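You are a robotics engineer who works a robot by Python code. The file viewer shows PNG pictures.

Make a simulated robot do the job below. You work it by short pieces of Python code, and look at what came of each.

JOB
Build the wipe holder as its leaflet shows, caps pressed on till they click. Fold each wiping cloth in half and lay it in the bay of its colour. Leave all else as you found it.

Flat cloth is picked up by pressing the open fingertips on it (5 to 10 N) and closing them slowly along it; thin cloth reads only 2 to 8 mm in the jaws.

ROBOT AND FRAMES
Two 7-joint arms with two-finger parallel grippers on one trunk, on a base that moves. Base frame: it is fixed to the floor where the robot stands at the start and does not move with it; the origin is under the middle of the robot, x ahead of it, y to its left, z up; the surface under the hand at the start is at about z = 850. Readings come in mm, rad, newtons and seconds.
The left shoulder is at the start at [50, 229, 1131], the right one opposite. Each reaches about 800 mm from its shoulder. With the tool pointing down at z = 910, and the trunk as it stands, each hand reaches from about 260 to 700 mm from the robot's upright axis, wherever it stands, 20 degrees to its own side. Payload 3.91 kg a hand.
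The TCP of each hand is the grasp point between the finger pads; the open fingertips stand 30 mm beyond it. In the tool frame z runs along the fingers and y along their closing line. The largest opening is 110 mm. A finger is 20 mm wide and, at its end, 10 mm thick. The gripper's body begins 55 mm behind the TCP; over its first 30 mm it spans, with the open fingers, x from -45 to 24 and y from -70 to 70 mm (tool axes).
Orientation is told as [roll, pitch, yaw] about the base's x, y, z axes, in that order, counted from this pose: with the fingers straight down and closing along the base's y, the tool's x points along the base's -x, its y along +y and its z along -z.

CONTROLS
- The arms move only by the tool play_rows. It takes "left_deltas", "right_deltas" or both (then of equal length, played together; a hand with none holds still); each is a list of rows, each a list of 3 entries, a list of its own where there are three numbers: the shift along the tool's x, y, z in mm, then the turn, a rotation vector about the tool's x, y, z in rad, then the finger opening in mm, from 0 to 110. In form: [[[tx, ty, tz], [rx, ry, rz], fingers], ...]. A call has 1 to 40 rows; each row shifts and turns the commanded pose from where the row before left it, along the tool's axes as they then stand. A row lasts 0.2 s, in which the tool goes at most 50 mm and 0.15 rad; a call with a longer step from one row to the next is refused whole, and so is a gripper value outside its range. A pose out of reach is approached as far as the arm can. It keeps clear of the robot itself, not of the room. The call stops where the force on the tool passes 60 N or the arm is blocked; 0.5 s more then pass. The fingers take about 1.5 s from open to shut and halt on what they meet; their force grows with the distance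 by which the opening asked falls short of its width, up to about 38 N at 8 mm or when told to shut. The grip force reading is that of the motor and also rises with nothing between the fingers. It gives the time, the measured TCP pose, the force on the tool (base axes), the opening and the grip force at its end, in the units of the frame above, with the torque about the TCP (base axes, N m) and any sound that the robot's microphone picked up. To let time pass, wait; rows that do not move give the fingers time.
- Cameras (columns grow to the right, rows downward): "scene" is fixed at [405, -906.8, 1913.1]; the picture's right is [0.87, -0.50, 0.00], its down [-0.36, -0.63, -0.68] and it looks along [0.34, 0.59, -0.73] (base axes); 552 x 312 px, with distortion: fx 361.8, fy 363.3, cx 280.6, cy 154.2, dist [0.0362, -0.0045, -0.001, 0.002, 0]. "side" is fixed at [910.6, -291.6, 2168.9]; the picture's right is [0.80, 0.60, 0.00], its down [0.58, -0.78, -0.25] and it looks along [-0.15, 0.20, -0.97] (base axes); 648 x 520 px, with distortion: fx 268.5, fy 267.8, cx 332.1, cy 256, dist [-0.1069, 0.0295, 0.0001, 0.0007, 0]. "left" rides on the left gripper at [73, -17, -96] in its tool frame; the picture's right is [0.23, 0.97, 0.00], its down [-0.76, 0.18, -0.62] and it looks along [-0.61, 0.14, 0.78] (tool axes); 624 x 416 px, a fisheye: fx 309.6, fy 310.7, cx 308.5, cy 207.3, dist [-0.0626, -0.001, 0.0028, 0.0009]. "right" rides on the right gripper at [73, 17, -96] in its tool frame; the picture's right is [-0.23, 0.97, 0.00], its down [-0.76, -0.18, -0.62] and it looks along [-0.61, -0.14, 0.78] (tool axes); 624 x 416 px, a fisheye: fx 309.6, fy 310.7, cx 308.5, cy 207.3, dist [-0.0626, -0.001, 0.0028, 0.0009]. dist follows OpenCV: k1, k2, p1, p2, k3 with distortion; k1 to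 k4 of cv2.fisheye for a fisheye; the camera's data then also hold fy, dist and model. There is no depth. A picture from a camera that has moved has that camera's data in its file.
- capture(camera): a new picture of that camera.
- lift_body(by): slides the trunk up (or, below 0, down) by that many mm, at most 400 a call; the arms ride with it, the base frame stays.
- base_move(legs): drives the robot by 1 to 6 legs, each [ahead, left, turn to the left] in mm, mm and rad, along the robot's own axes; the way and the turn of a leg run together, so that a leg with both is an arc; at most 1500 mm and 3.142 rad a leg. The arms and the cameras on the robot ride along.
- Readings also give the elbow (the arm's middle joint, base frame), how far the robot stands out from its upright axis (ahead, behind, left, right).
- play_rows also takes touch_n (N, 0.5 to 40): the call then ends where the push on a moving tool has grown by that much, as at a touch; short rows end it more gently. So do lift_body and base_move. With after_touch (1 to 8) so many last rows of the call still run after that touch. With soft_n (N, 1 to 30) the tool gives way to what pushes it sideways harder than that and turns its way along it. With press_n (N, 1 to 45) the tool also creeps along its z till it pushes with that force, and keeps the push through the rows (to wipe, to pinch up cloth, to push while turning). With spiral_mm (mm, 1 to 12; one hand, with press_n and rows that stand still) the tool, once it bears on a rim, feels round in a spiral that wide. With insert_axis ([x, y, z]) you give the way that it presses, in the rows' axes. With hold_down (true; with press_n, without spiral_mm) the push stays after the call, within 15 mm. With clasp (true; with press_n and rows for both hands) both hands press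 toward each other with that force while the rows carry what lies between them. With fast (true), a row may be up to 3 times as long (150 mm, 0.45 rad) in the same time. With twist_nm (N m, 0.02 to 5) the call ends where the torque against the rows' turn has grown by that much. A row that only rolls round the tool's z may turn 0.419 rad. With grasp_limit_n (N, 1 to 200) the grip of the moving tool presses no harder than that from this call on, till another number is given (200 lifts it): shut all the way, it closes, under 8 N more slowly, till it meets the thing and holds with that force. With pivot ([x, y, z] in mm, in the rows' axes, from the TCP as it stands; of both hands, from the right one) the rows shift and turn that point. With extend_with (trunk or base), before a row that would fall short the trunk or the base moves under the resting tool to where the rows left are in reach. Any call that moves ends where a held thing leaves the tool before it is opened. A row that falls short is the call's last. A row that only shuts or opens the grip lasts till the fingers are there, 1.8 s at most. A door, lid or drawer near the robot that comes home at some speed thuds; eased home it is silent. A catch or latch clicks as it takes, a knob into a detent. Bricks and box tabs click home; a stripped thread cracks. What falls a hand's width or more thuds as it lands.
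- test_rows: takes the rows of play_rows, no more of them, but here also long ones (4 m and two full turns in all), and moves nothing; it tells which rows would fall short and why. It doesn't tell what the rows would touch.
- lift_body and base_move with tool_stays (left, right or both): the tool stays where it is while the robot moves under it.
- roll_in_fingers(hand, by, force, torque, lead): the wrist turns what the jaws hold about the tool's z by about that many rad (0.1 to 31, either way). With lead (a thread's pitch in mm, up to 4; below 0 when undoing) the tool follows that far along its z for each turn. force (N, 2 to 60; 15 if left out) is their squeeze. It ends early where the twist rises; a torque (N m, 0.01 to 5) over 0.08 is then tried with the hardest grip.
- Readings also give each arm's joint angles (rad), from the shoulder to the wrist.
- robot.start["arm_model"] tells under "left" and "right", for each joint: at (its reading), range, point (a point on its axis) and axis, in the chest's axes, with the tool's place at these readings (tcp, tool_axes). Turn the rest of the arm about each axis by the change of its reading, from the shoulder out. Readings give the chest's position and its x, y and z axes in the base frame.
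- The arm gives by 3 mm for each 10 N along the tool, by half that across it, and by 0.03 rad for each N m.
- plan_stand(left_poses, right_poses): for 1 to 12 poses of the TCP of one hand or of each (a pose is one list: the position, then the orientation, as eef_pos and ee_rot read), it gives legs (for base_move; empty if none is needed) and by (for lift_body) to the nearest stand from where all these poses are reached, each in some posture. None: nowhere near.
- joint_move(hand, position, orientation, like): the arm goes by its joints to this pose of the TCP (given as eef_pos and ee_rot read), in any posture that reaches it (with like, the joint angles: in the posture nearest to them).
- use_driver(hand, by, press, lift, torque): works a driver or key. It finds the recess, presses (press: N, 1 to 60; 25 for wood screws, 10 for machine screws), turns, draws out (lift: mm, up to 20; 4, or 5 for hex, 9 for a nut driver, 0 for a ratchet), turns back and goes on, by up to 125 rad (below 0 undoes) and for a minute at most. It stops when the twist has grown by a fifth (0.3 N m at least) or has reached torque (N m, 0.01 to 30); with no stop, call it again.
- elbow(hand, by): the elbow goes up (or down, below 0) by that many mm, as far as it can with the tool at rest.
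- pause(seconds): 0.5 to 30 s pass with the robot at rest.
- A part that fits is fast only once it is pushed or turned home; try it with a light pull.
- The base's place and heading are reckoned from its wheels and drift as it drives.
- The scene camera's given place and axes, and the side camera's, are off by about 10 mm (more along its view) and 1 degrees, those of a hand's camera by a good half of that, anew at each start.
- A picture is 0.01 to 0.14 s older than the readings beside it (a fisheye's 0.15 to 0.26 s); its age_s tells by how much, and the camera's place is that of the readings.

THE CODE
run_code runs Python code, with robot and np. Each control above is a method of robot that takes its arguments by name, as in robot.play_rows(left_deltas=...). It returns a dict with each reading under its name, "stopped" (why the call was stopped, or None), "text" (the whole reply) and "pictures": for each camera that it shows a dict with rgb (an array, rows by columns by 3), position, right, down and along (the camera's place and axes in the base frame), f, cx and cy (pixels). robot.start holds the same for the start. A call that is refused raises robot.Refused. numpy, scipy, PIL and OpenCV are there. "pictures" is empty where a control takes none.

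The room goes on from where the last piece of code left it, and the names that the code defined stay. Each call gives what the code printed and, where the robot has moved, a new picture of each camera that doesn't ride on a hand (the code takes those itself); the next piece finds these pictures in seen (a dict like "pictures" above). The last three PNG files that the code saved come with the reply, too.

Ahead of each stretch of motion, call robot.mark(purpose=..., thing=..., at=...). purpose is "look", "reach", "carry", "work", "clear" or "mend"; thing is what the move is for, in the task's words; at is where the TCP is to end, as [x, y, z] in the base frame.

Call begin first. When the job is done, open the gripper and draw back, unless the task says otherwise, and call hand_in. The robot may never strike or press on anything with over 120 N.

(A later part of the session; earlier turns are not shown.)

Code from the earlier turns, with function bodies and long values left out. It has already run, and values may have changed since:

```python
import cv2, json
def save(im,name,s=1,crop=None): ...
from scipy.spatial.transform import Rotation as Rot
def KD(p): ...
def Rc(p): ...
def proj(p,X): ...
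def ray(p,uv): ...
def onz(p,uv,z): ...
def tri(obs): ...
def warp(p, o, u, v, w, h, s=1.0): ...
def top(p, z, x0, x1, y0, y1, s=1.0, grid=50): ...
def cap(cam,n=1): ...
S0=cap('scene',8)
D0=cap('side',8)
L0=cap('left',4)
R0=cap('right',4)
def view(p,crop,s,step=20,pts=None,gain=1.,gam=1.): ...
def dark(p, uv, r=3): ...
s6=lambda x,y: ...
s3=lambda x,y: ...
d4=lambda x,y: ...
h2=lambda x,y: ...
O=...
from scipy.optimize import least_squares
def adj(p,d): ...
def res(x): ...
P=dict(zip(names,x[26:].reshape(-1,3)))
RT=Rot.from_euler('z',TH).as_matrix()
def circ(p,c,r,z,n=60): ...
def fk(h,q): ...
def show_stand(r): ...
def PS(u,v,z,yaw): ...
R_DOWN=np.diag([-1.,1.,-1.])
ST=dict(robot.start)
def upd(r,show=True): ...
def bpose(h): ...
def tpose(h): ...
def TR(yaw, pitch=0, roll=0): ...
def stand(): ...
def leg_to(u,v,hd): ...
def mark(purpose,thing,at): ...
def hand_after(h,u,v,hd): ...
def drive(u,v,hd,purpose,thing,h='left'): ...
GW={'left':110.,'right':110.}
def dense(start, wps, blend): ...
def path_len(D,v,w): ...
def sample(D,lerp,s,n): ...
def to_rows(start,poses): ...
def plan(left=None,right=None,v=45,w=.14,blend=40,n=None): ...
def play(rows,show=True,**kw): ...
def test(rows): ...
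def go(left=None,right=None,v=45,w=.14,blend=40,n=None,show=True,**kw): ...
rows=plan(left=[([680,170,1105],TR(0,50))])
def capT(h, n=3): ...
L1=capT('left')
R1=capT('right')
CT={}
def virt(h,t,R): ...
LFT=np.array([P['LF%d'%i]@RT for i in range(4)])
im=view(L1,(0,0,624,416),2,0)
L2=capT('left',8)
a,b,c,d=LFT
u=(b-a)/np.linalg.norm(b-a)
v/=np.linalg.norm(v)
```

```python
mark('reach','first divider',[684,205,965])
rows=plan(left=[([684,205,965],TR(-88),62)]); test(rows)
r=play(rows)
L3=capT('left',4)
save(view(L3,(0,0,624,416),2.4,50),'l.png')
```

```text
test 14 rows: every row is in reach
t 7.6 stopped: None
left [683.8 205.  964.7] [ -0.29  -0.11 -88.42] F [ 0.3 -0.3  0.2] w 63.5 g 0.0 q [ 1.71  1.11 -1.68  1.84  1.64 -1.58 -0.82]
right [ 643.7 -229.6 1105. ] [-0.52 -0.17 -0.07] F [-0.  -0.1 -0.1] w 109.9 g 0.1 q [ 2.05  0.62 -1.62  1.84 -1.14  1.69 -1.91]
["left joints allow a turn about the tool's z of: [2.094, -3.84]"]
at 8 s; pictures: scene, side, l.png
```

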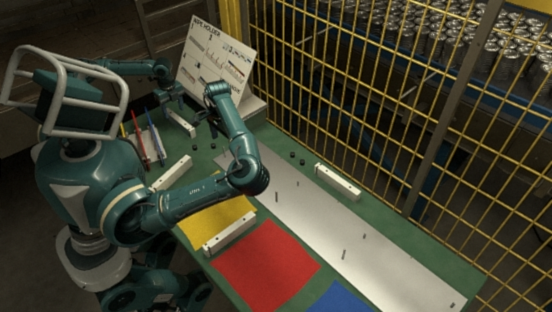

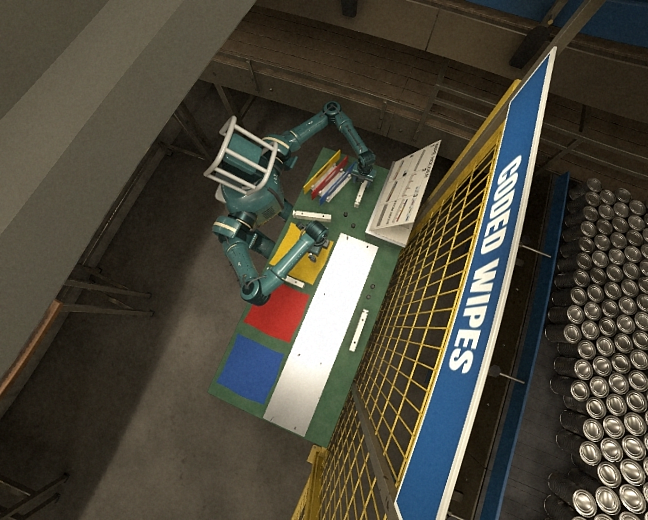

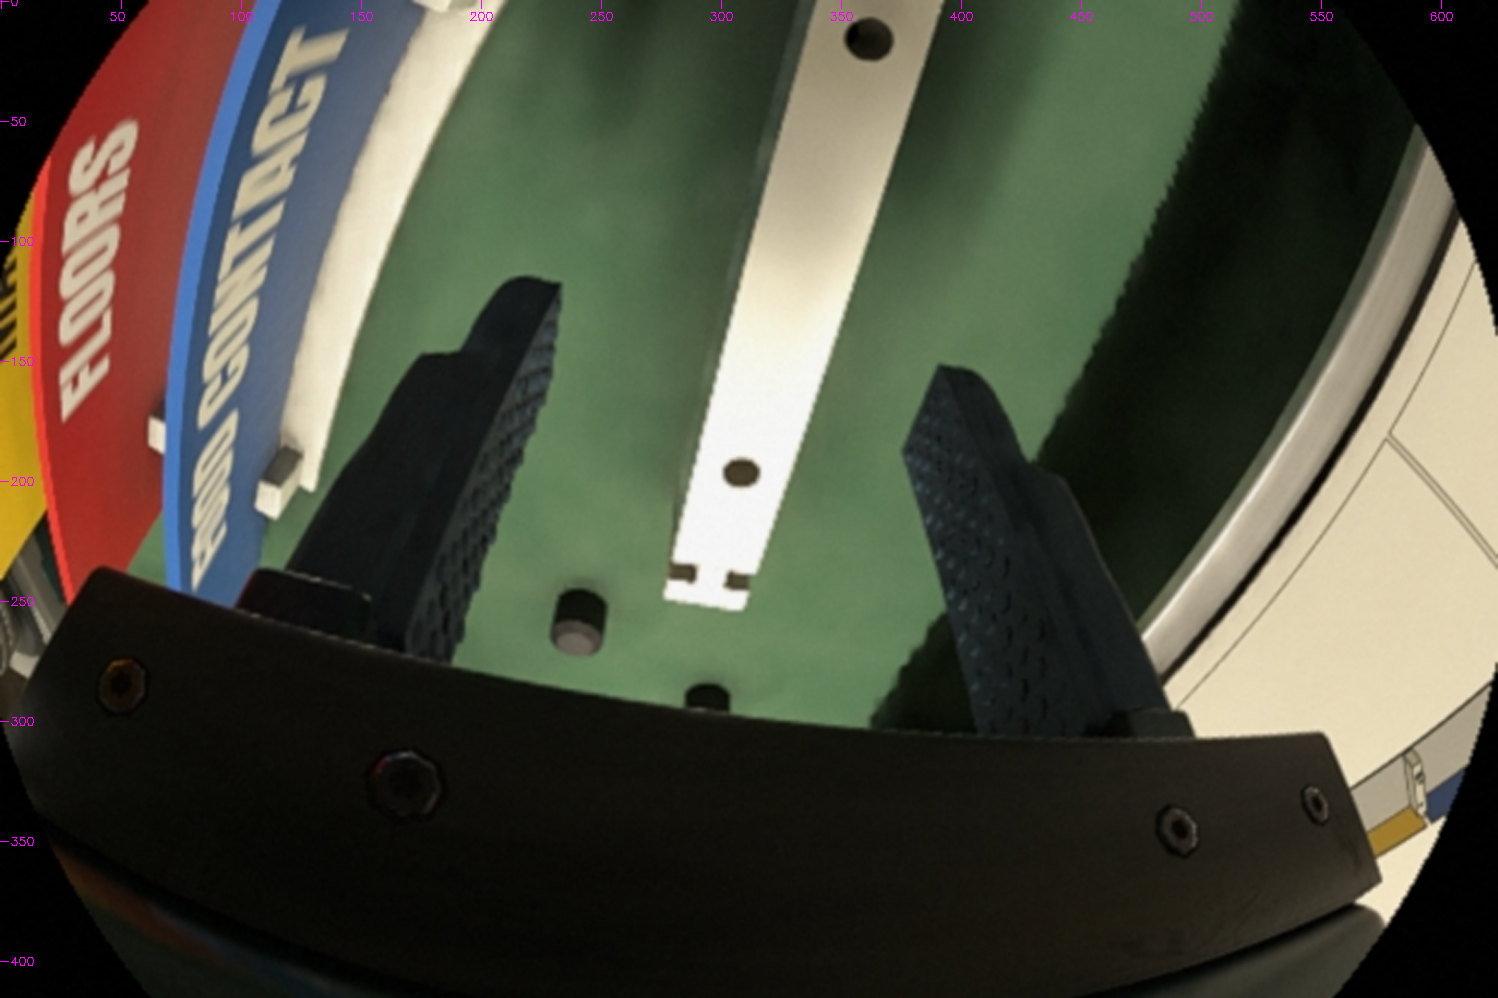

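```python
def toT(p,h=None,src=None):
    q=dict(p)
    for k in('position','right','down','along'): q[k]=np.array(p[k])@RT
    if h:
        q['hand']=h; q['tool']=(np.array(src[h+'_eef_pos'])@RT, RT.T@Rot.from_euler('xyz',src[h+'_ee_rot']).as_matrix()@R_DOWN)
    return q
PIC=dict(S=toT(S0),D=toT(D0),L=toT(L0,'left',robot.start),R=toT(R0,'right',robot.start),L1=L1,R1=R1,L2=L2,L3=L3)
STAND=dict(L=0,R=0,L1=1,R1=1,L2=1,L3=1)
for k in STAND:
    p=PIC[k]; t,R=p['tool']; print(k,(R.T@(p['position']-t)).round(2),np.degrees(Rot.from_matrix((Rc(p)@R)@CT[p['hand']][1].T).as_rotvec()).round(3))
def tiles(items,r=12,s=8,cols=7,gam=1.):
    T=[]
    for nm,p,uv in items:
        u,v=int(round(uv[0])),int(round(uv[1]))
        big=np.pad(p['rgb'],((r+5,r+5),(r+5,r+5),(0,0)))
        im=big[v+5:v+2*r+6,u+5:u+2*r+6]
        if im.shape[:2]!=(2*r+1,2*r+1): continue
        im=(255*(im/255.)**gam).astype(np.uint8)
        im=cv2.resize(im,None,fx=s,fy=s,interpolation=cv2.INTER_CUBIC)
        c=(int(round((uv[0]-u+r+.5)*s-.5)),int(round((uv[1]-v+r+.5)*s-.5)))
        cv2.drawMarker(im,c,(255,0,255),cv2.MARKER_CROSS,11,1); cv2.putText(im,nm,(2,12),0,.45,(0,255,255),1)
        T.append(np.pad(im,((1,1),(1,1),(0,0))))
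    while len(T)%cols: T.append(np.zeros_like(T[0]))
    return np.vstack([np.hstack(T[i:i+cols]) for i in range(0,len(T),cols)])
h24=lambda x,y:((x+.5)/2.4-.5,(y+.5)/2.4-.5)
N={'L1':{'D2e':dark(L1,h2(304,41),8),'D1s':dark(L1,h2(675,397),7),'yFL':h2(186,213),'pFL':h2(267,247),'pBL':h2(288,516),'c1t':h2(450,257),'c2t':h2(358,351),
   'D1a':h2(561,402),'D1b':h2(565,358),'D2a':h2(290,139),'D2b':h2(343,128),'PyL':h2(1197,217),'PrL':h2(1141,298),'PbL':h2(1074,381)},
 'R1':{'D3e':dark(R1,h2(312,130),6),'D1s':dark(R1,h2(1162,198),4),'yFL':h2(820,140),'yFR':h2(415,209),'rFL':h2(350,242),'rFR':h2(140,335),'bFL':h2(108,349),'pFL':h2(911,157),
   'c1t':h2(1042,137),'c2t':h2(992,223),'c3t':h2(665,510),'c4t':h2(597,519),'D2a':h2(981,57),'D2b':h2(1011,50),'D1a':h2(1121,216),'D1b':h2(1123,183),'T1':h2(919,262),'D3a':h2(318,198),'D3b':h2(353,186),'pFR':h2(23,424),'pBR':h2(108,539)},
 'L3':{'D1e':dark(L3,h24(869,38),13),'D1s':dark(L3,h24(741,472),10),'D1a':h24(744,611),'D1b':h24(663,598),'c1t':h24(576,637)},
 'L2':{'c3t':h2(154,42),'c4t':h2(112,48)},
 'L':{'c1t':h2(501,562),'D2a':h2(374,538),'D2b':h2(406,533)},
 'R':{'c1t':h2(1060,381),'D2a':h2(1012,379),'D2b':h2(1037,363),'D3a':h2(560,557),'D3b':h2(584,549)}}
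it=[(k+' '+n,PIC[k],uv) for k in N for n,uv in N[k].items()]
save(tiles(it,12,7,9,.7),'a.png')
```

```text
L [ 72.14 -16.58 -95.03] [ 0.006 -0.029  0.036]
R [ 72.58  17.32 -95.25] [-0.046 -0.013  0.039]
L1 [ 72.19 -16.72 -95.03] [0. 0. 0.]
R1 [ 72.49  17.29 -95.08] [0. 0. 0.]
L2 [ 72.78 -16.55 -94.7 ] [-0.008  0.015 -0.052]
L3 [ 72.76 -16.38 -95.17] [-0.047  0.029  0.08 ]
at 8 s; pictures: a.png
```

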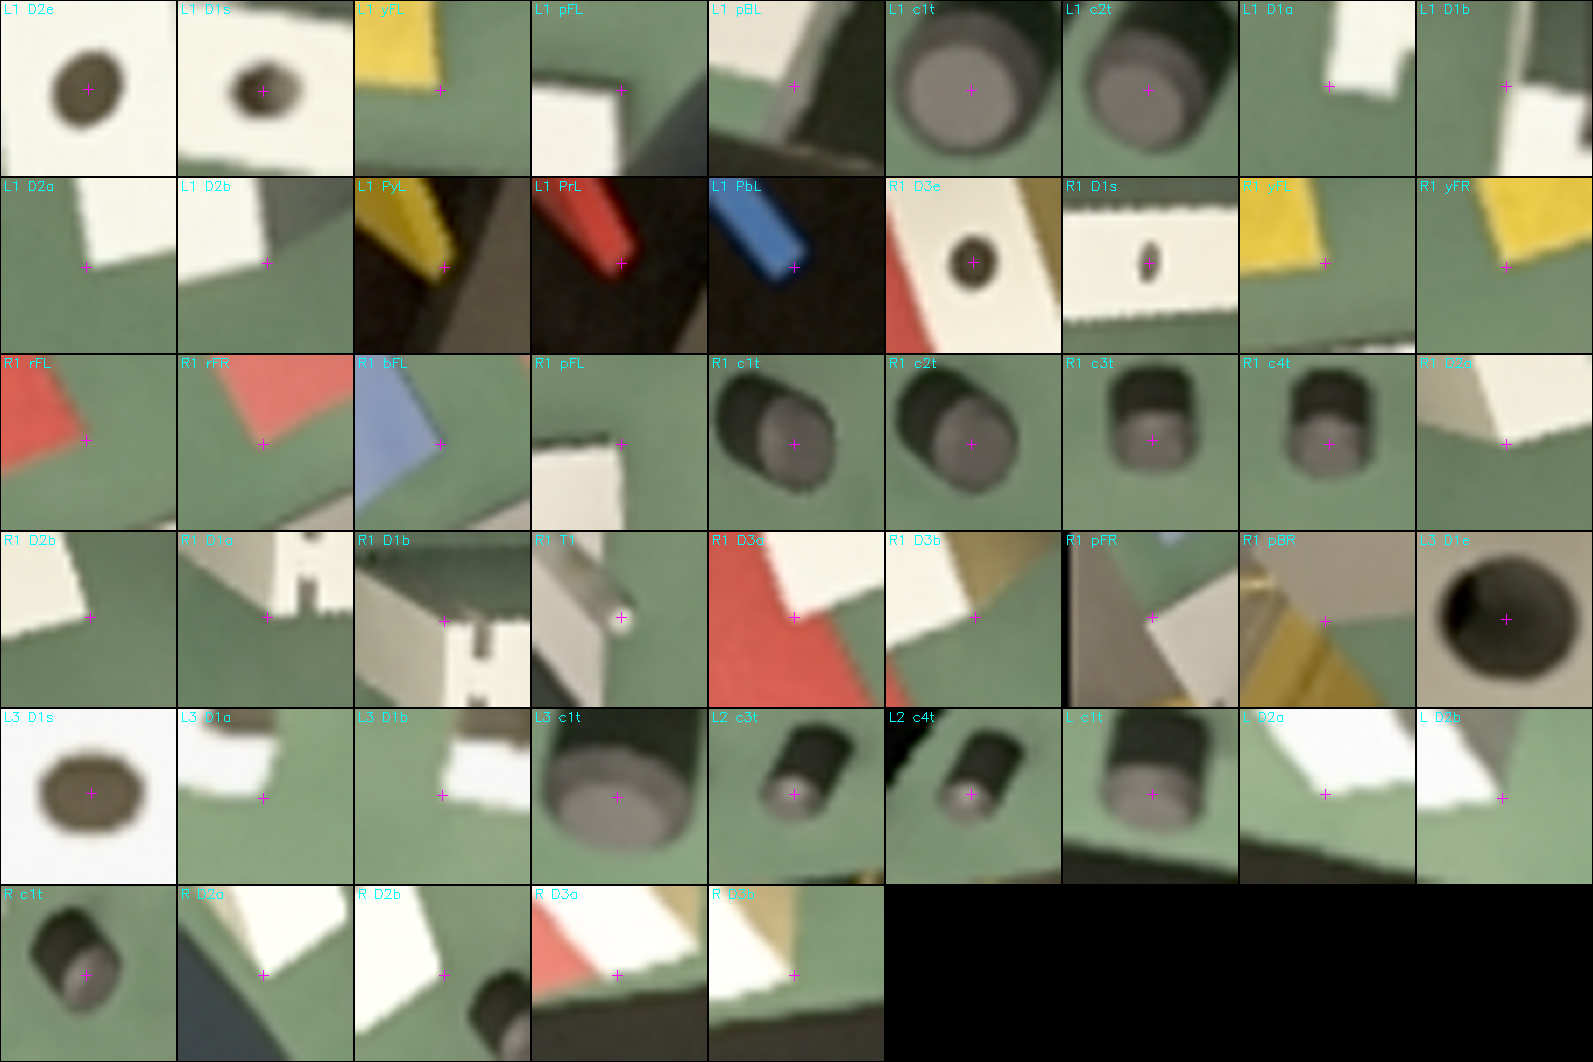

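```python
OBS={}
def add(k,d):
    for n,uv in d.items(): OBS.setdefault(n,{})[k]=np.array(uv,float)
for n in O:
    if n.startswith('LF') or n in('c1','c2','c3','c4'): continue
    for k,uv in O[n].items(): add(k,{n:uv})
OBS['D1s']['S']=np.array(s6(331,205)); OBS['D1e']['S']=np.array(s6(244,135))
del N['L1']['pBL']
for k in N: add(k,N[k])
def nudge(k,n,dx,dy): OBS[n][k]=OBS[n][k]+np.array([dx,dy])
nudge('L1','D1s',.4,0); nudge('L1','pFL',-.7,.2); nudge('L1','c1t',-1.2,.8); nudge('L1','c2t',-1,1.4); nudge('L3','c1t',-.7,2.6); nudge('L3','D1a',0,.3);nudge('L3','D1b',-.3,.5)
nudge('L1','PrL',0,-.4);nudge('L1','PbL',-.6,-.3);nudge('L1','PyL',0,-.2); nudge('R1','c3t',0,1.2);nudge('R1','c4t',0,1.); nudge('R1','c1t',.8,.5);nudge('R1','c2t',.8,.6);nudge('L','c1t',0,1.5);nudge('R','c1t',.8,.8);nudge('L2','c3t',-.5,.8);nudge('L2','c4t',-.5,.8)
nudge('L1','D1a',-.4,.4)
CT['left']=(np.array([72.5,-16.6,-95.0]),CT['left'][1]); CT['right']=(np.array([72.5,17.1,-95.1]),CT['right'][1])
HE={'left':np.zeros(6),'right':np.zeros(6)}
def he(p,d=None):
    # apply hand-eye correction (tool axes): shift d[:3], turn d[3:]
    d=HE[p['hand']] if d is None else d
    R=Rc(p).T@CT[p['hand']][1]
    q=dict(p); q['position']=p['position']+R@d[:3]
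    q['right'],q['down'],q['along']=Rc(p)@Rot.from_rotvec(R@d[3:]).as_matrix().T
    return q
def about(p,c,d):
    q=dict(p); M=Rot.from_rotvec(d[3:]).as_matrix()
    q['position']=c+M@(p['position']-c)+d[:3]; q['right'],q['down'],q['along']=Rc(p)@M.T; return q
STC={0:np.zeros(3),1:np.array([240,-110,0.])}
def BA(ref,extra=None,verbose=True,init=None):
    names=[n for n in OBS if len(OBS[n])>=2]; pk=[k for k in PIC if any(k in OBS[n] for n in names)]
    sts=sorted(set(STAND[k] for k in pk if k in STAND)-{ref})
    i0=12; ip={k:i0+6*i for i,k in enumerate(pk)}; i1=i0+6*len(pk); ist={s:i1+3*i for i,s in enumerate(sts)}; i2=i1+3*len(sts); i3=i2+2
    by={k:[(j,OBS[n][k]) for j,n in enumerate(names) if k in OBS[n]] for k in pk}
    def cams(x):
        C={}
        for k in pk:
            p=PIC[k]; d=x[ip[k]:ip[k]+6]
            if k in STAND:
                q=about(he(p,x[0:6] if p['hand']=='left' else x[6:12]),p['tool'][0],d)
                if STAND[k]!=ref:
                    e=x[ist[STAND[k]]:ist[STAND[k]]+3]; q=about(q,STC[STAND[k]],np.array([e[0],e[1],0,0,0,e[2]]))
            else: q=about(p,p['position'],d)
            C[k]=q
        return C
    def res(x):
        C=cams(x); X=x[i3:].reshape(-1,3); r=[x[:12]/np.tile([4,4,4,.008,.008,.008],2)]
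        for k in pk:
            r.append(x[ip[k]:ip[k]+6]/([1.5]*3+[.003]*3 if k in STAND else [15]*3+[.02]*3))
            js=[j for j,_ in by[k]]; r.append(((proj(C[k],X[js])-np.array([uv for _,uv in by[k]]))/.4).ravel())
        for s in sts: r.append(x[ist[s]:ist[s]+3]/[8,8,.01])
        r.append([(X[j,2]-x[i2])/1. for j,n in enumerate(names) if n[0] in 'yrb'])
        r.append([(X[j,2]-x[i2+1])/.3 for j,n in enumerate(names) if n[0]=='D'])
        if extra: r.append(extra(dict(zip(names,X)),x))
        return np.concatenate(r)
    X0=np.array([PT[n] if n in PT else tri([(PIC[k],uv) for k,uv in OBS[n].items()])[0] for n in names])
    x0=np.r_[np.zeros(i2),857,901,X0.ravel()]; x0[:6]=HE['left']; x0[6:12]=HE['right']
    s=least_squares(res,x0,loss='soft_l1',x_scale='jac',max_nfev=40); x=s.x
    cov=np.linalg.inv(s.jac.T@s.jac); sd=np.sqrt(np.diag(cov))
    C=cams(x); X=dict(zip(names,x[i3:].reshape(-1,3)))
    np.set_printoptions(suppress=True,linewidth=200)
    print('cost',s.cost,'z cloth, divider',x[i2:i3].round(1),sd[i2:i3].round(1))
    for h,a in(('left',0),('right',6)): print(h,x[a:a+3].round(2),np.degrees(x[a+3:a+6]).round(2),'sd',sd[a:a+3].round(2),np.degrees(sd[a+3:a+6]).round(2))
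    for k in pk: print(k,x[ip[k]:ip[k]+3].round(1),np.degrees(x[ip[k]+3:ip[k]+6]).round(2),end=' | ')
    print({s_:(x[ist[s_]:ist[s_]+3]*[1,1,57.3]).round(2) for s_ in sts})
    for n in names:
        e={k:np.round(proj(C[k],X[n])[0]-uv,1).tolist() for k,uv in OBS[n].items()}
        big={k:v for k,v in e.items() if np.abs(v).max()>.8}
        if verbose or big: print(n,X[n].round(1),big)
    return x,C,X
PT={}
x,CC,PT=BA(1)
print(np.linalg.norm(PT['D1s']-PT['D1e']),np.linalg.norm(PT['D1a']-PT['D1b']))
```

```text
cost 72.1983400528583 z cloth, divider [848.7 892.3] [5.6 5.3]
left [-5.3   0.65  8.93] [-0.23  0.05 -0.28] sd [3.85 2.95 5.46] [0.35 0.26 0.34]
right [ 5.32 -5.28 -1.97] [-0.11  0.17 -0.18] sd [4.78 4.28 3.75] [0.18 0.24 0.33]
S [16.5 -4.2 11.6] [ 0.54 -0.59  0.52] | D [ 0.2 -5.2 23.5] [-0.11 -0.12 -0.18] | L [ 3.1  1.  -8.8] [0.29 0.02 0.1 ] | R [-3.9 -2.   0.2] [ 0.07 -0.03  0.19] | L1 [ 3.6  2.3 -7.5] [ 0.49 -0.02 -0.06] | R1 [-3.  -2.2  1.4] [ 0.13  0.   -0.  ] | L2 [-0.7 -1.4  1. ] [-0.25 -0.01 -0.15] | L3 [-1.3 -3.6 -2.5] [ 0.09 -0.    0.04] | {0: array([ 0.38, -0.57,  0.02])}
yNL [ 407.5 -104.5  849. ] {}
yNR [ 395.9 -354.8  848.9] {}
yFL [ 661.1 -119.4  849.1] {}
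yFR [ 650.2 -370.4  848.6] {}
rNL [ 402.9 -420.9  848.1] {}
rNR [ 405.8 -672.2  849.6] {}
rFL [ 657.1 -423.1  849. ] {}
rFR [ 657.9 -673.   848.5] {}
bNL [ 403.5 -736.3  848.1] {}
bNR [ 409.8 -984.7  848.2] {}
bFL [ 655.4 -731.9  849.1] {}
pFL [675.7 -60.6 853.1] {}
pBL [888.3 -58.8 847.9] {}
pBR [  896.7 -1035.3   847.4] {}
tNL [380.5 405.  836.4] {}
tNR [  387.8 -1043.6   845.9] {}
tFR [ 1009.3 -1040.8   847. ] {}
D2s [454.3 -52.2 892.3] {}
D2e [561.6 -23.9 892.3] {}
D3s [ 461.7 -392.2  892.4] {}
D3e [ 572.8 -394.2  892.4] {}
D1s [695.1 156.5 892.1] {}
D1e [691.3 270.1 892.2] {}
D4s [ 940.3 -438.1  892.3] {}
D4e [ 942.8 -548.8  892.3] {}
PyR [412.2  70.2 939.6] {}
PrR [465.7  53.5 938.4] {}
PbR [516.3  37.7 940. ] {}
PyL [501.7 354.9 937.1] {}
PrL [554.5 334.4 939.9] {}
PbL [606.3 316.3 941.3] {}
c1t [660.1  42.9 866. ] {'L1': [-0.2, -0.9], 'L3': [1.0, -0.2]}
c2t [722.9  -1.6 865.6] {}
D1a [709.7 105.9 892.3] {}
D1b [684.6 104.  892.3] {}
D2a [603.5 -25.3 892.4] {}
D2b [597.6  -1.8 892.4] {}
c3t [ 912.5 -263.5  882.7] {}
c4t [ 909.4 -316.5  883.5] {}
D3a [ 613.  -406.3  892.4] {}
D3b [ 613.8 -382.6  892.3] {}
113.668002387353 25.24375196953307
at 8 s; pictures: none, as the robot has not moved
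```

```python
def camtool(h,d=None):
    q=dict(L1 if h=='left' else R1); q['position']=CT[h][0].copy(); q['right'],q['down'],q['along']=CT[h][1]; q['hand']=h
    return he(q,d)
ims=[]
for p,w in((L1,109.9),(L3,63.5),(R1,109.9)):
    c=camtool(p['hand']); pts=proj(c,[[x,s*w/2,30] for x in(-10,10) for s in(-1,1)])
    for s in(0,1):
        m=pts[s::2].mean(0).round().astype(int)
        ims.append(view(p,(m[0]-35,m[1]-40,m[0]+35,m[1]+40),7,10,pts,gam=.5))
save(np.vstack([np.hstack(ims[0::2]),np.hstack(ims[1::2])]),'a.png')
```

```text
at 8 s; pictures: a.png
```

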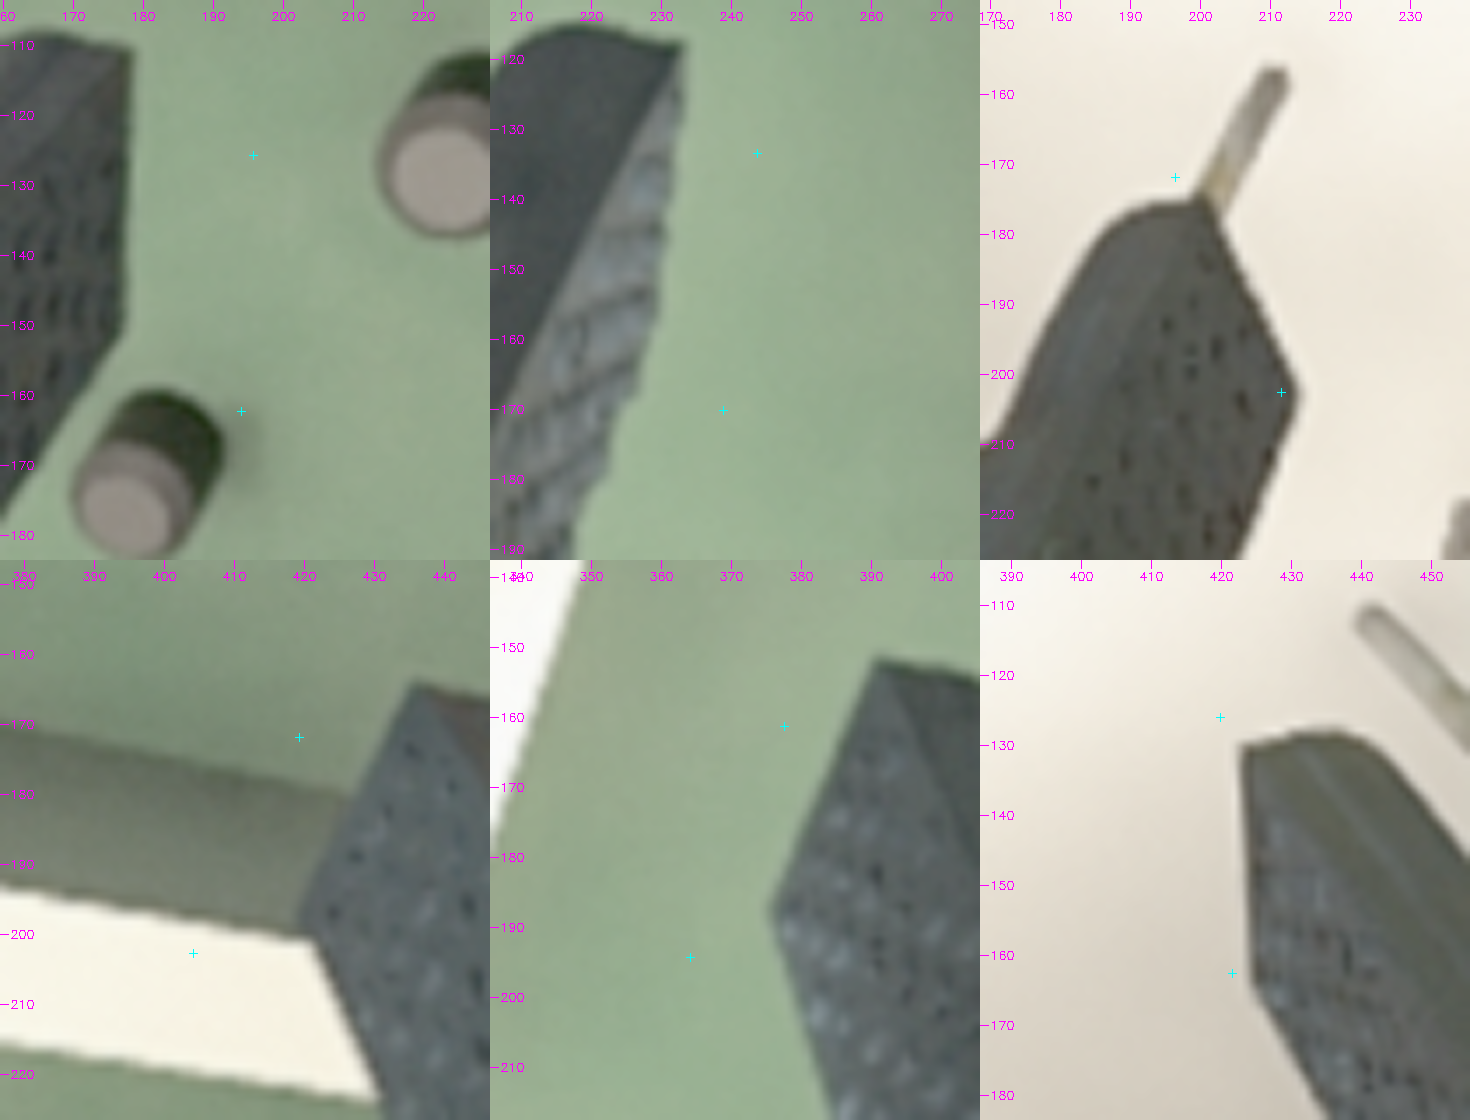

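```python
def bolt(p,uv,r):
    return dark(p,uv,r)
BL=[h2(100,571),h2(335,655),h2(979,692),h2(1093,670)]; BR=[h2(254,632),h2(371,635),h2(824,585),h2(1003,540)]
it=[('L%d'%i,L2,b) for i,b in enumerate(BL)]+[('R%d'%i,R1,b) for i,b in enumerate(BR)]
it+=[('R0',R0,(200.3,174.2)),('R0',R0,(214.3,202.7)),('R0',R0,(422.7,129.8)),('R0',R0,(424.3,164))]
save(tiles(it,22,8,4,.4),'a.png')
```

```text
at 8 s; pictures: a.png
```

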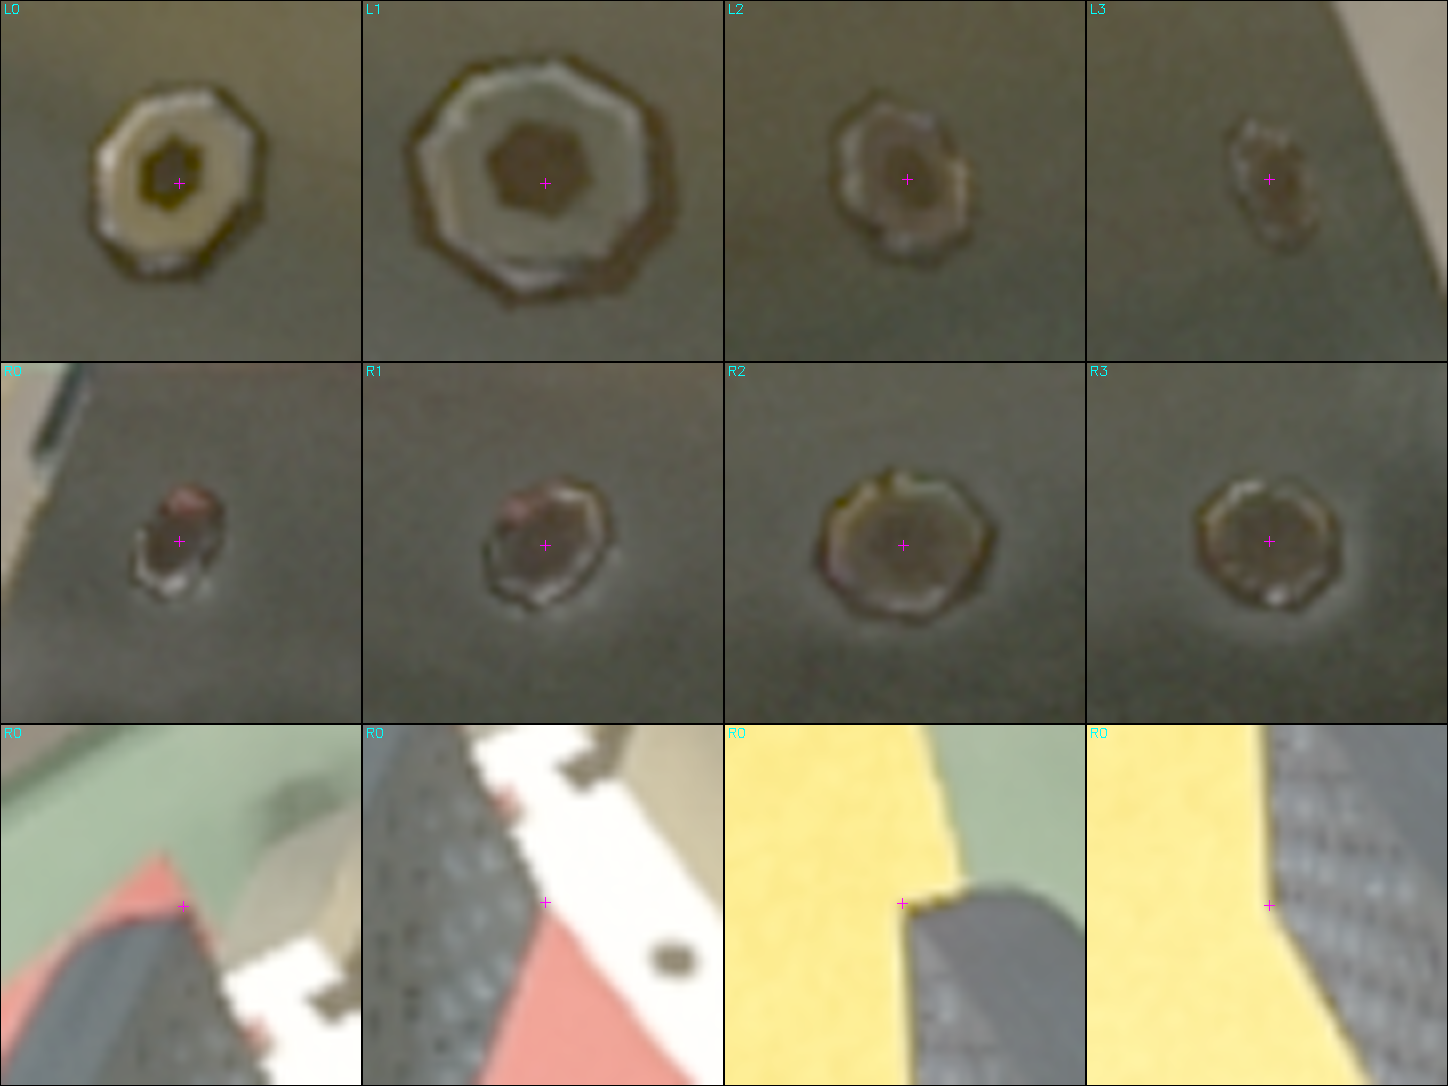

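```python
BL=np.array(BL)+[[-1,-1.2],[-1,-1.8],[.3,-.3],[.5,0]]; BR=np.array(BR)+[[-.3,-.2],[0,-.3],[0,-.3],[0,0]]
FING=[('left',109.9,-1,1,(178.5,110.3)),('left',109.9,-1,-1,(177.5,150.5)),('left',109.9,1,1,(435.7,163.8)),('left',109.9,1,-1,(418.8,196.5)),
('left',63,-1,1,(233.5,117.7)),('left',63,1,1,(390.6,151.3)),('left',63,1,-1,(375.3,187.5)),
('right',109.9,-1,1,(200.2,175.)),('right',109.9,-1,-1,(214.3,202.7)),('right',109.9,1,1,(422.8,130.1)),('right',109.9,1,-1,(424.3,164))]
def fing_res(x,g):
    c={'left':camtool('left',x[:6]),'right':camtool('right',x[6:12])}; r=[]
    for h,w,sy,sx,uv in FING:
        r+=list((proj(c[h],[sx*g[0],sy*(w/2+g[1]+(g[7] if w==63 else 0)),30+g[2]])[0]-uv)/.5)
    B=np.array([[g[3],-g[5],g[4]],[g[3],-g[6],g[4]],[g[3],g[6],g[4]],[g[3],g[5],g[4]]])
    r+=list((proj(c['left'],B)-BL).ravel()/.6)+list((proj(c['right'],B)-BR).ravel()/.6)
    r+=[(g[0]-10)/.5,g[1]/.3,g[2]/.3,g[7]/.4]
    return np.array(r)
G0=np.array([10,0,0,24,-65,50,22,0.])
s=least_squares(lambda x:np.r_[fing_res(x[:12],x[12:]),x[:12]/np.tile([10,10,10,.012,.012,.012],2)],np.r_[np.zeros(12),G0],x_scale='jac')
print(s.x.round(3),s.fun.round(1)); G0=s.x[12:]; HE['left']=s.x[:6]; HE['right']=s.x[6:12]
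```

```text
[-13.788   1.383  16.222  -0.01   -0.006  -0.004   1.839  -1.15   -0.609   0.003   0.001  -0.002   9.358   0.182  -0.014  23.514 -62.397  45.212  24.818   0.441] [ 0.3 -0.3 -0.3 -0.2  0.7  0.3  0.9  1.  -0.6  0.4 -0.5 -0.3 -0.5 -0.6  0.8 -1.2  0.3  0.7 -0.1  0.2 -0.5 -0.1  0.2  0.1  0.1 -0.1 -0.4 -0.2  0.4 -0.1 -0.4  0.6 -0.1 -0.   0.3  0.2 -0.3 -0.3 -1.3
  0.6 -0.   1.1 -1.4  0.1  1.6 -0.9 -0.5 -0.3  0.2 -0.1 -0.1  0.2  0.1 -0.2]
at 8 s; pictures: none, as the robot has not moved
```

```python
def rob(e,k=2.5): return np.sign(e)*k*np.sqrt(2*(np.sqrt(1+(e/k)**2)-1))
def BA(ref,extra=None,verbose=True):
    global G0
    names=[n for n in OBS if len(OBS[n])>=2]; pk=[k for k in PIC if any(k in OBS[n] for n in names)]
    sts=sorted(set(STAND[k] for k in pk if k in STAND)-{ref})
    i0=20; ip={k:i0+6*i for i,k in enumerate(pk)}; i1=i0+6*len(pk); ist={s:i1+3*i for i,s in enumerate(sts)}; i2=i1+3*len(sts); i3=i2+2
    by={k:[(j,OBS[n][k]) for j,n in enumerate(names) if k in OBS[n]] for k in pk}
    def cams(x):
        C={}
        for k in pk:
            p=PIC[k]; d=x[ip[k]:ip[k]+6]
            if k in STAND:
                q=about(he(p,x[0:6] if p['hand']=='left' else x[6:12]),p['tool'][0],d)
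                if STAND[k]!=ref:
                    e=x[ist[STAND[k]]:ist[STAND[k]]+3]; q=about(q,STC[STAND[k]],np.array([e[0],e[1],0,0,0,e[2]]))
            else: q=about(p,p['position'],d)
            C[k]=q
        return C
    def res(x):
        C=cams(x); X=x[i3:].reshape(-1,3); r=[x[:12]/np.tile([12,12,12,.01,.01,.01],2),fing_res(x[:12],x[12:20])]
        for k in pk:
            r.append(x[ip[k]:ip[k]+6]/([1.5]*3+[.004]*3 if k in STAND else [15]*3+[.02]*3))
            js=[j for j,_ in by[k]]; r.append(rob(((proj(C[k],X[js])-np.array([uv for _,uv in by[k]]))/.4).ravel()))
        for s in sts: r.append(x[ist[s]:ist[s]+3]/[8,8,.01])
        r.append([(X[j,2]-x[i2])/1. for j,n in enumerate(names) if n[0] in 'yrb'])
        r.append([(X[j,2]-x[i2+1])/.3 for j,n in enumerate(names) if n[0]=='D'])
        if extra: r.append(extra(dict(zip(names,X)),x))
        return np.concatenate(r)
    X0=np.array([PT[n] if n in PT else tri([(he(PIC[k]) if k in STAND else PIC[k],uv) for k,uv in OBS[n].items()])[0] for n in names])
    x0=np.r_[np.zeros(i2),850,894,X0.ravel()]; x0[:6]=HE['left']; x0[6:12]=HE['right']; x0[12:20]=G0
    s=least_squares(res,x0,x_scale='jac',max_nfev=15); x=s.x
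    cov=np.linalg.inv(s.jac.T@s.jac); sd=np.sqrt(np.diag(cov))
    C=cams(x); X=dict(zip(names,x[i3:].reshape(-1,3)))
    print('cost',s.cost,'z cloth, divider',x[i2:i3].round(1),sd[i2:i3].round(1),'g',x[12:20].round(2))
    for h,a in(('left',0),('right',6)): print(h,x[a:a+3].round(2),np.degrees(x[a+3:a+6]).round(2),'sd',sd[a:a+3].round(2),np.degrees(sd[a+3:a+6]).round(2))
    for k in pk: print(k,x[ip[k]:ip[k]+3].round(1),np.degrees(x[ip[k]+3:ip[k]+6]).round(2),end=' | ')
    print({s_:(x[ist[s_]:ist[s_]+3]*[1,1,57.3]).round(2) for s_ in sts})
    for n in names:
        e={k:np.round(proj(C[k],X[n])[0]-uv,1).tolist() for k,uv in OBS[n].items()}
        big={k:v for k,v in e.items() if np.abs(v).max()>.8}
        if verbose or big: print(n,X[n].round(1),big)
    HE['left']=x[:6].copy(); HE['right']=x[6:12].copy(); G0=x[12:20].copy()
    return x,C,X
x,CC,PT=BA(1)
print(np.linalg.norm(PT['D1s']-PT['D1e']),np.linalg.norm(PT['D1a']-PT['D1b']),np.linalg.norm(PT['D2s']-PT['D2e']),np.linalg.norm(PT['D3s']-PT['D3e']))
```

```text
cost 54.200591842261446 z cloth, divider [853.8 897.1] [1.5 1.3] g [  9.35   0.31  -0.07  23.09 -62.94  45.15  24.78   0.41]
left [-14.4    1.41  15.45] [-0.59  0.04 -0.21] sd [0.49 0.24 0.67] [0.08 0.19 0.09]
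right [ 1.23 -1.33 -1.47] [ 0.06  0.39 -0.2 ] sd [0.58 0.29 0.75] [0.08 0.19 0.11]
S [23.8 11.9 -5.7] [ 0.68 -0.87  0.53] | D [ 5.7 10.3  5.8] [-0.32  0.05 -0.13] | L [ 1.   0.7 -1.8] [0.03 0.08 0.03] | R [-0.8 -0.7  0.8] [ 0.19 -0.15  0.09] | L1 [ 0.9  1.4 -0.6] [ 0.16  0.08 -0.02] | R1 [-0.8 -0.1  1.6] [ 0.29 -0.12 -0.01] | L2 [-1.3 -0.4 -1.4] [ 0.17  0.25 -0.25] | L3 [ 0.8 -1.2  1.4] [-0.07 -0.09  0.31] | {0: array([3.52, 0.14, 0.08])}
yNL [ 416.1 -100.6  853.8] {}
yNR [ 404.6 -347.3  853.9] {}
yFL [ 665.1 -115.3  854.2] {}
yFR [ 654.5 -362.3  853.7] {}
rNL [ 411.5 -412.5  853. ] {}
rNR [ 414.  -659.3  854.8] {}
rFL [ 661.3 -414.1  854.1] {}
rFR [ 662.1 -659.9  853.6] {}
bNL [ 411.9 -722.8  853.2] {}
bNR [ 417.8 -967.3  853.3] {}
bFL [ 659.6 -717.7  854.3] {}
pFL [679.4 -57.4 858.2] {}
pBL [887.8 -57.1 856. ] {}
pBR [  896.8 -1015.8   852.6] {}
tNL [388.9 391.9 850.2] {}
tNR [  396.2 -1025.4   851.1] {}
tFR [ 1004.8 -1020.6   856.5] {}
D2s [462.  -49.4 897.1] {}
D2e [567.4 -21.4 897. ] {}
D3s [ 469.2 -383.8  897.1] {}
D3e [ 578.3 -385.7  897.1] {}
D1s [697.9 155.1 897.1] {}
D1e [693.8 263.3 897.1] {}
D4s [ 939.8 -428.4  897.1] {}
D4e [ 942.3 -537.3  897.1] {}
PyR [420.8  71.1 943.4] {}
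PrR [473.4  54.6 942. ] {}
PbR [523.4  38.9 943.4] {}
PyL [508.7 350.  941.5] {}
PrL [560.4 328.1 945.4] {}
PbL [611.  311.1 946.2] {}
c1t [664.6  44.2 870.7] {}
c2t [725.7   0.4 870.4] {}
D1a [712.4 106.1 897. ] {}
D1b [688.1 104.3 896.9] {}
D2a [608.5 -22.9 897.2] {}
D2b [602.7   0.3 897.2] {}
c3t [ 922.6 -258.3  877.9] {}
c4t [ 920.6 -312.3  877.6] {}
D3a [ 617.9 -397.3  897.2] {}
D3b [ 618.6 -374.2  897. ] {}
108.1976554792233 24.362604492620243 109.01006622577131 109.11335432622
at 8 s; pictures: none, as the robot has not moved
```

```python
def yaw_of(xdir): return np.degrees(np.arctan2(-xdir[1],-xdir[0]))
q=he(L3); e,s_=onz(q,[OBS['D1e']['L3'],OBS['D1s']['L3']],896)
print(e,s_,np.linalg.norm(e-s_),yaw_of(e-s_))
d=(e-s_)/np.linalg.norm(e-s_); g=e-40*d; g[2]=892
mark('reach','first divider',g)
r=go(left=[(g+[0,0,40],TR(yaw_of(d)),50),(g,None,40)],v=30)
L4=capT('left')
r=play({'left_deltas':[[[0,0,0],[0,0,0],0]]})
L5=capT('left',4)
save(view(L4,(0,0,624,416),2,50),'a.png'); save(view(L5,(0,0,624,416),2,50),'l.png')
```

```text
[693.20573567 264.42266863 896.        ] [696.81834956 156.48462791 896.        ] 107.99847968605879 -88.08306422588899
t 8.7 stopped: None
left [694.9 225.2 892.4] [  0.17  -0.23 -88.08] F [ 0.3 -0.4  0.1] w 40.2 g 0.0 q [ 1.58  1.12 -1.75  1.76  1.55 -1.4  -0.89]
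right [ 643.6 -229.7 1105. ] [-0.52 -0.17 -0.07] F [-0.1 -0.1  0.1] w 109.9 g 0.0 q [ 2.05  0.62 -1.63  1.84 -1.14  1.69 -1.91]
["left joints allow a turn about the tool's z of: [2.094, -3.84]"]
t 9.4 stopped: None
left [694.9 225.7 892.5] [  0.17  -0.23 -88.02] F [0.4 0.2 0.4] w 23.7 g 38.2 q [ 1.58  1.12 -1.75  1.76  1.55 -1.4  -0.89]
right [ 643.7 -229.6 1105. ] [-0.52 -0.17 -0.07] F [-0.2 -0.   0. ] w 109.9 g 0.1 q [ 2.05  0.62 -1.63  1.84 -1.14  1.69 -1.91]
["left joints allow a turn about the tool's z of: [2.094, -3.84]"]
at 9 s; pictures: scene, side, a.png, l.png
```

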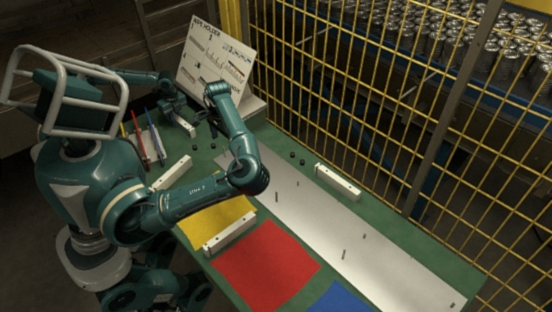

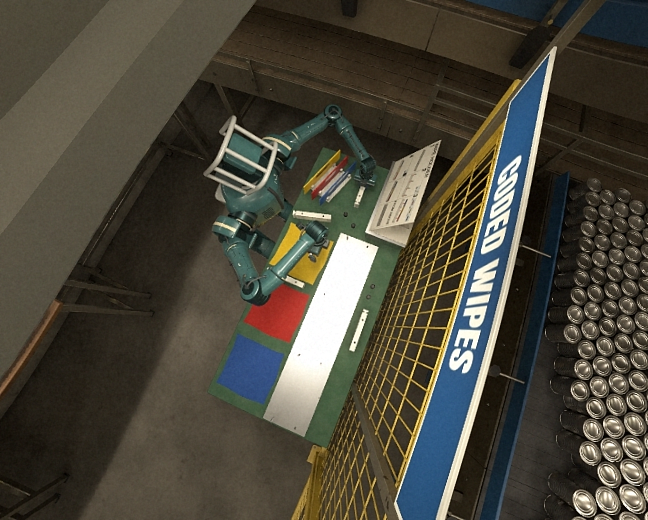

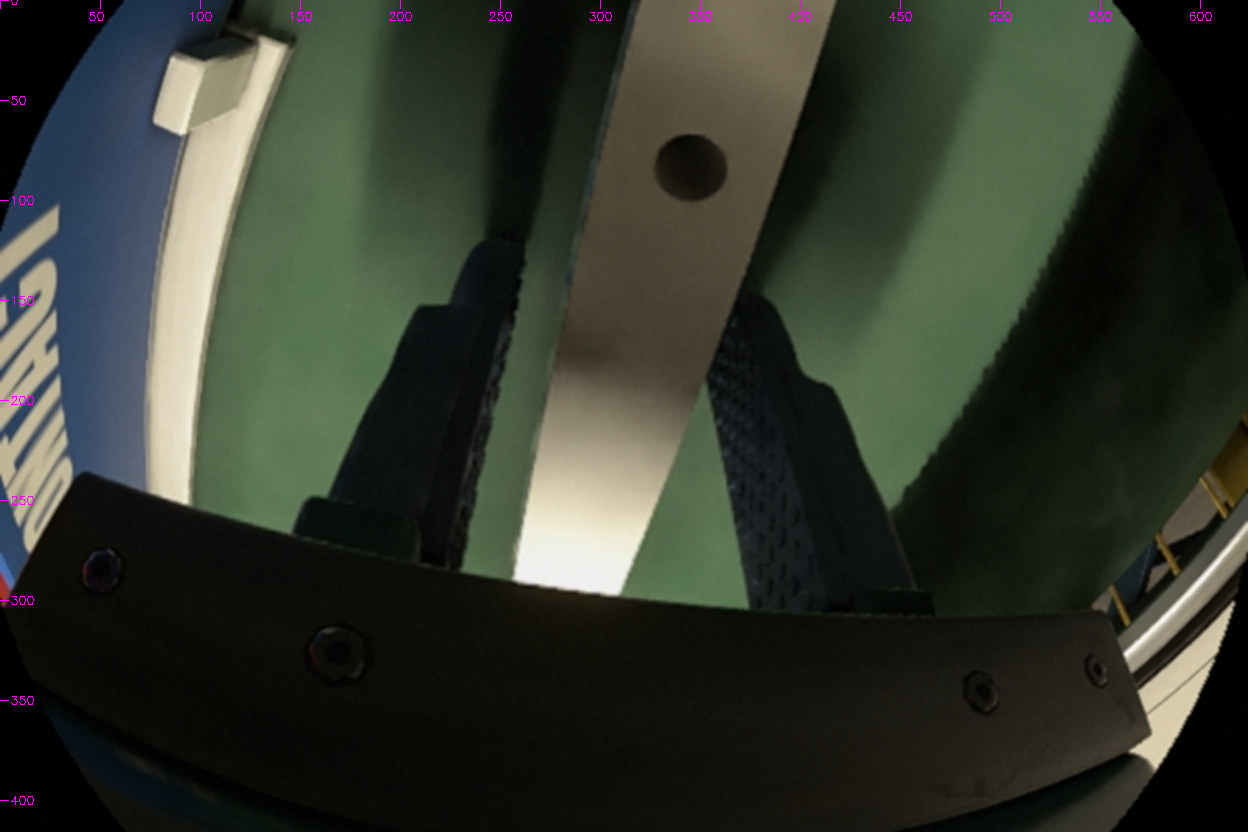

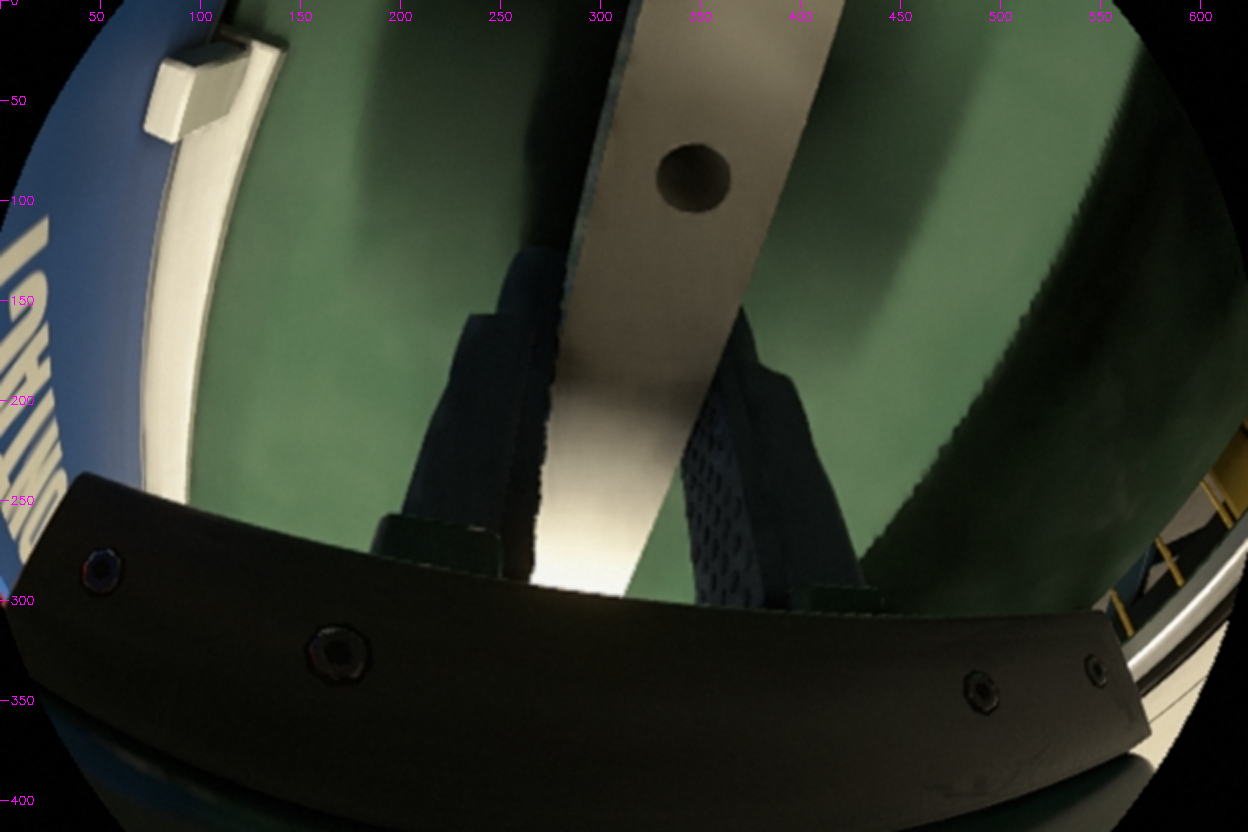

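```python
c=camtool('left')
for uv in (h2(78,474),h2(1103,612)): print('rail end',onz(c,[uv],-55).round(1))
for nm,ob in dict(shelf=[('L2',h2(288,12)),('S',s6(608,226)),('D',d4(701,447))],leaf=[('L2',h2(318,35)),('S',s6(622,188)),('D',d4(718,437))],
   T1=[('R1',h2(919,262)),('S',s6(560,338)),('D',d4(631,463))],B1=[('R1',h2(884,226)),('S',s6(572,402))],
   B2=[('R1',h2(421,317)),('S',s6(880,670))],T3=[('R1',h2(127,440)),('S',s6(1289,960))],B3=[('R1',h2(153,404)),('S',s6(1276,1015))],
   s2b=[('R1',h2(477,440)),('S',s6(1007,575))],s2t=[('R1',h2(473,457)),('S',s6(1009,550))],s1t=[('L1',h2(256,478)),('S',s6(692,310))],bump=[('R1',h2(680,456)),('S',s6(903,408))]).items():
    X,e=tri([(CC[k],uv) for k,uv in ob]); print(nm,X.round(1),e)
save(view(PIC['S'],(80,60,290,200),7,20,gam=.6),'a.png')
```

```text
rail end [[ 22.5 -53.6 -55. ]]
rail end [[ 22.7  53.5 -55. ]]
shelf [795.4 -41.3 948.8] [array([2.1, 0.2]), array([-0.3, -0.5]), array([-0.5,  0.7])]
leaf [813.1 -26.9 956.9] [array([2.3, 4.6]), array([-1.6,  0.5]), array([-0. ,  1.3])]
T1 [723.7 -79.  916.2] [array([0.8, 0.8]), array([-0.2,  0.2]), array([-0. ,  0.2])]
B1 [727.3 -76.9 853. ] [array([0. , 0.2]), array([-0.,  0.])]
B2 [ 725.7 -384.6  858.4] [array([-0. , -0.2]), array([ 0., -0.])]
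T3 [ 727.4 -689.3  911.5] [array([0. , 0.1]), array([-0.1,  0.1])]
B3 [ 726.6 -690.6  859.5] [array([-0.1, -0.4]), array([ 0.2, -0.2])]
s2b [ 833.9 -384.5  858.4] [array([-0.2, -0.7]), array([ 0.1, -0.3])]
s2t [ 834.6 -383.5  879. ] [array([0.1, 0.3]), array([-0.1,  0.1])]
s1t [833.4 -77.6 872.5] [array([-0.2, -1.6]), array([ 0.2, -0.5])]
bump [ 880.9 -238.8  861.8] [array([-0., -0.]), array([ 0., -0.])]
at 9 s; pictures: a.png
```

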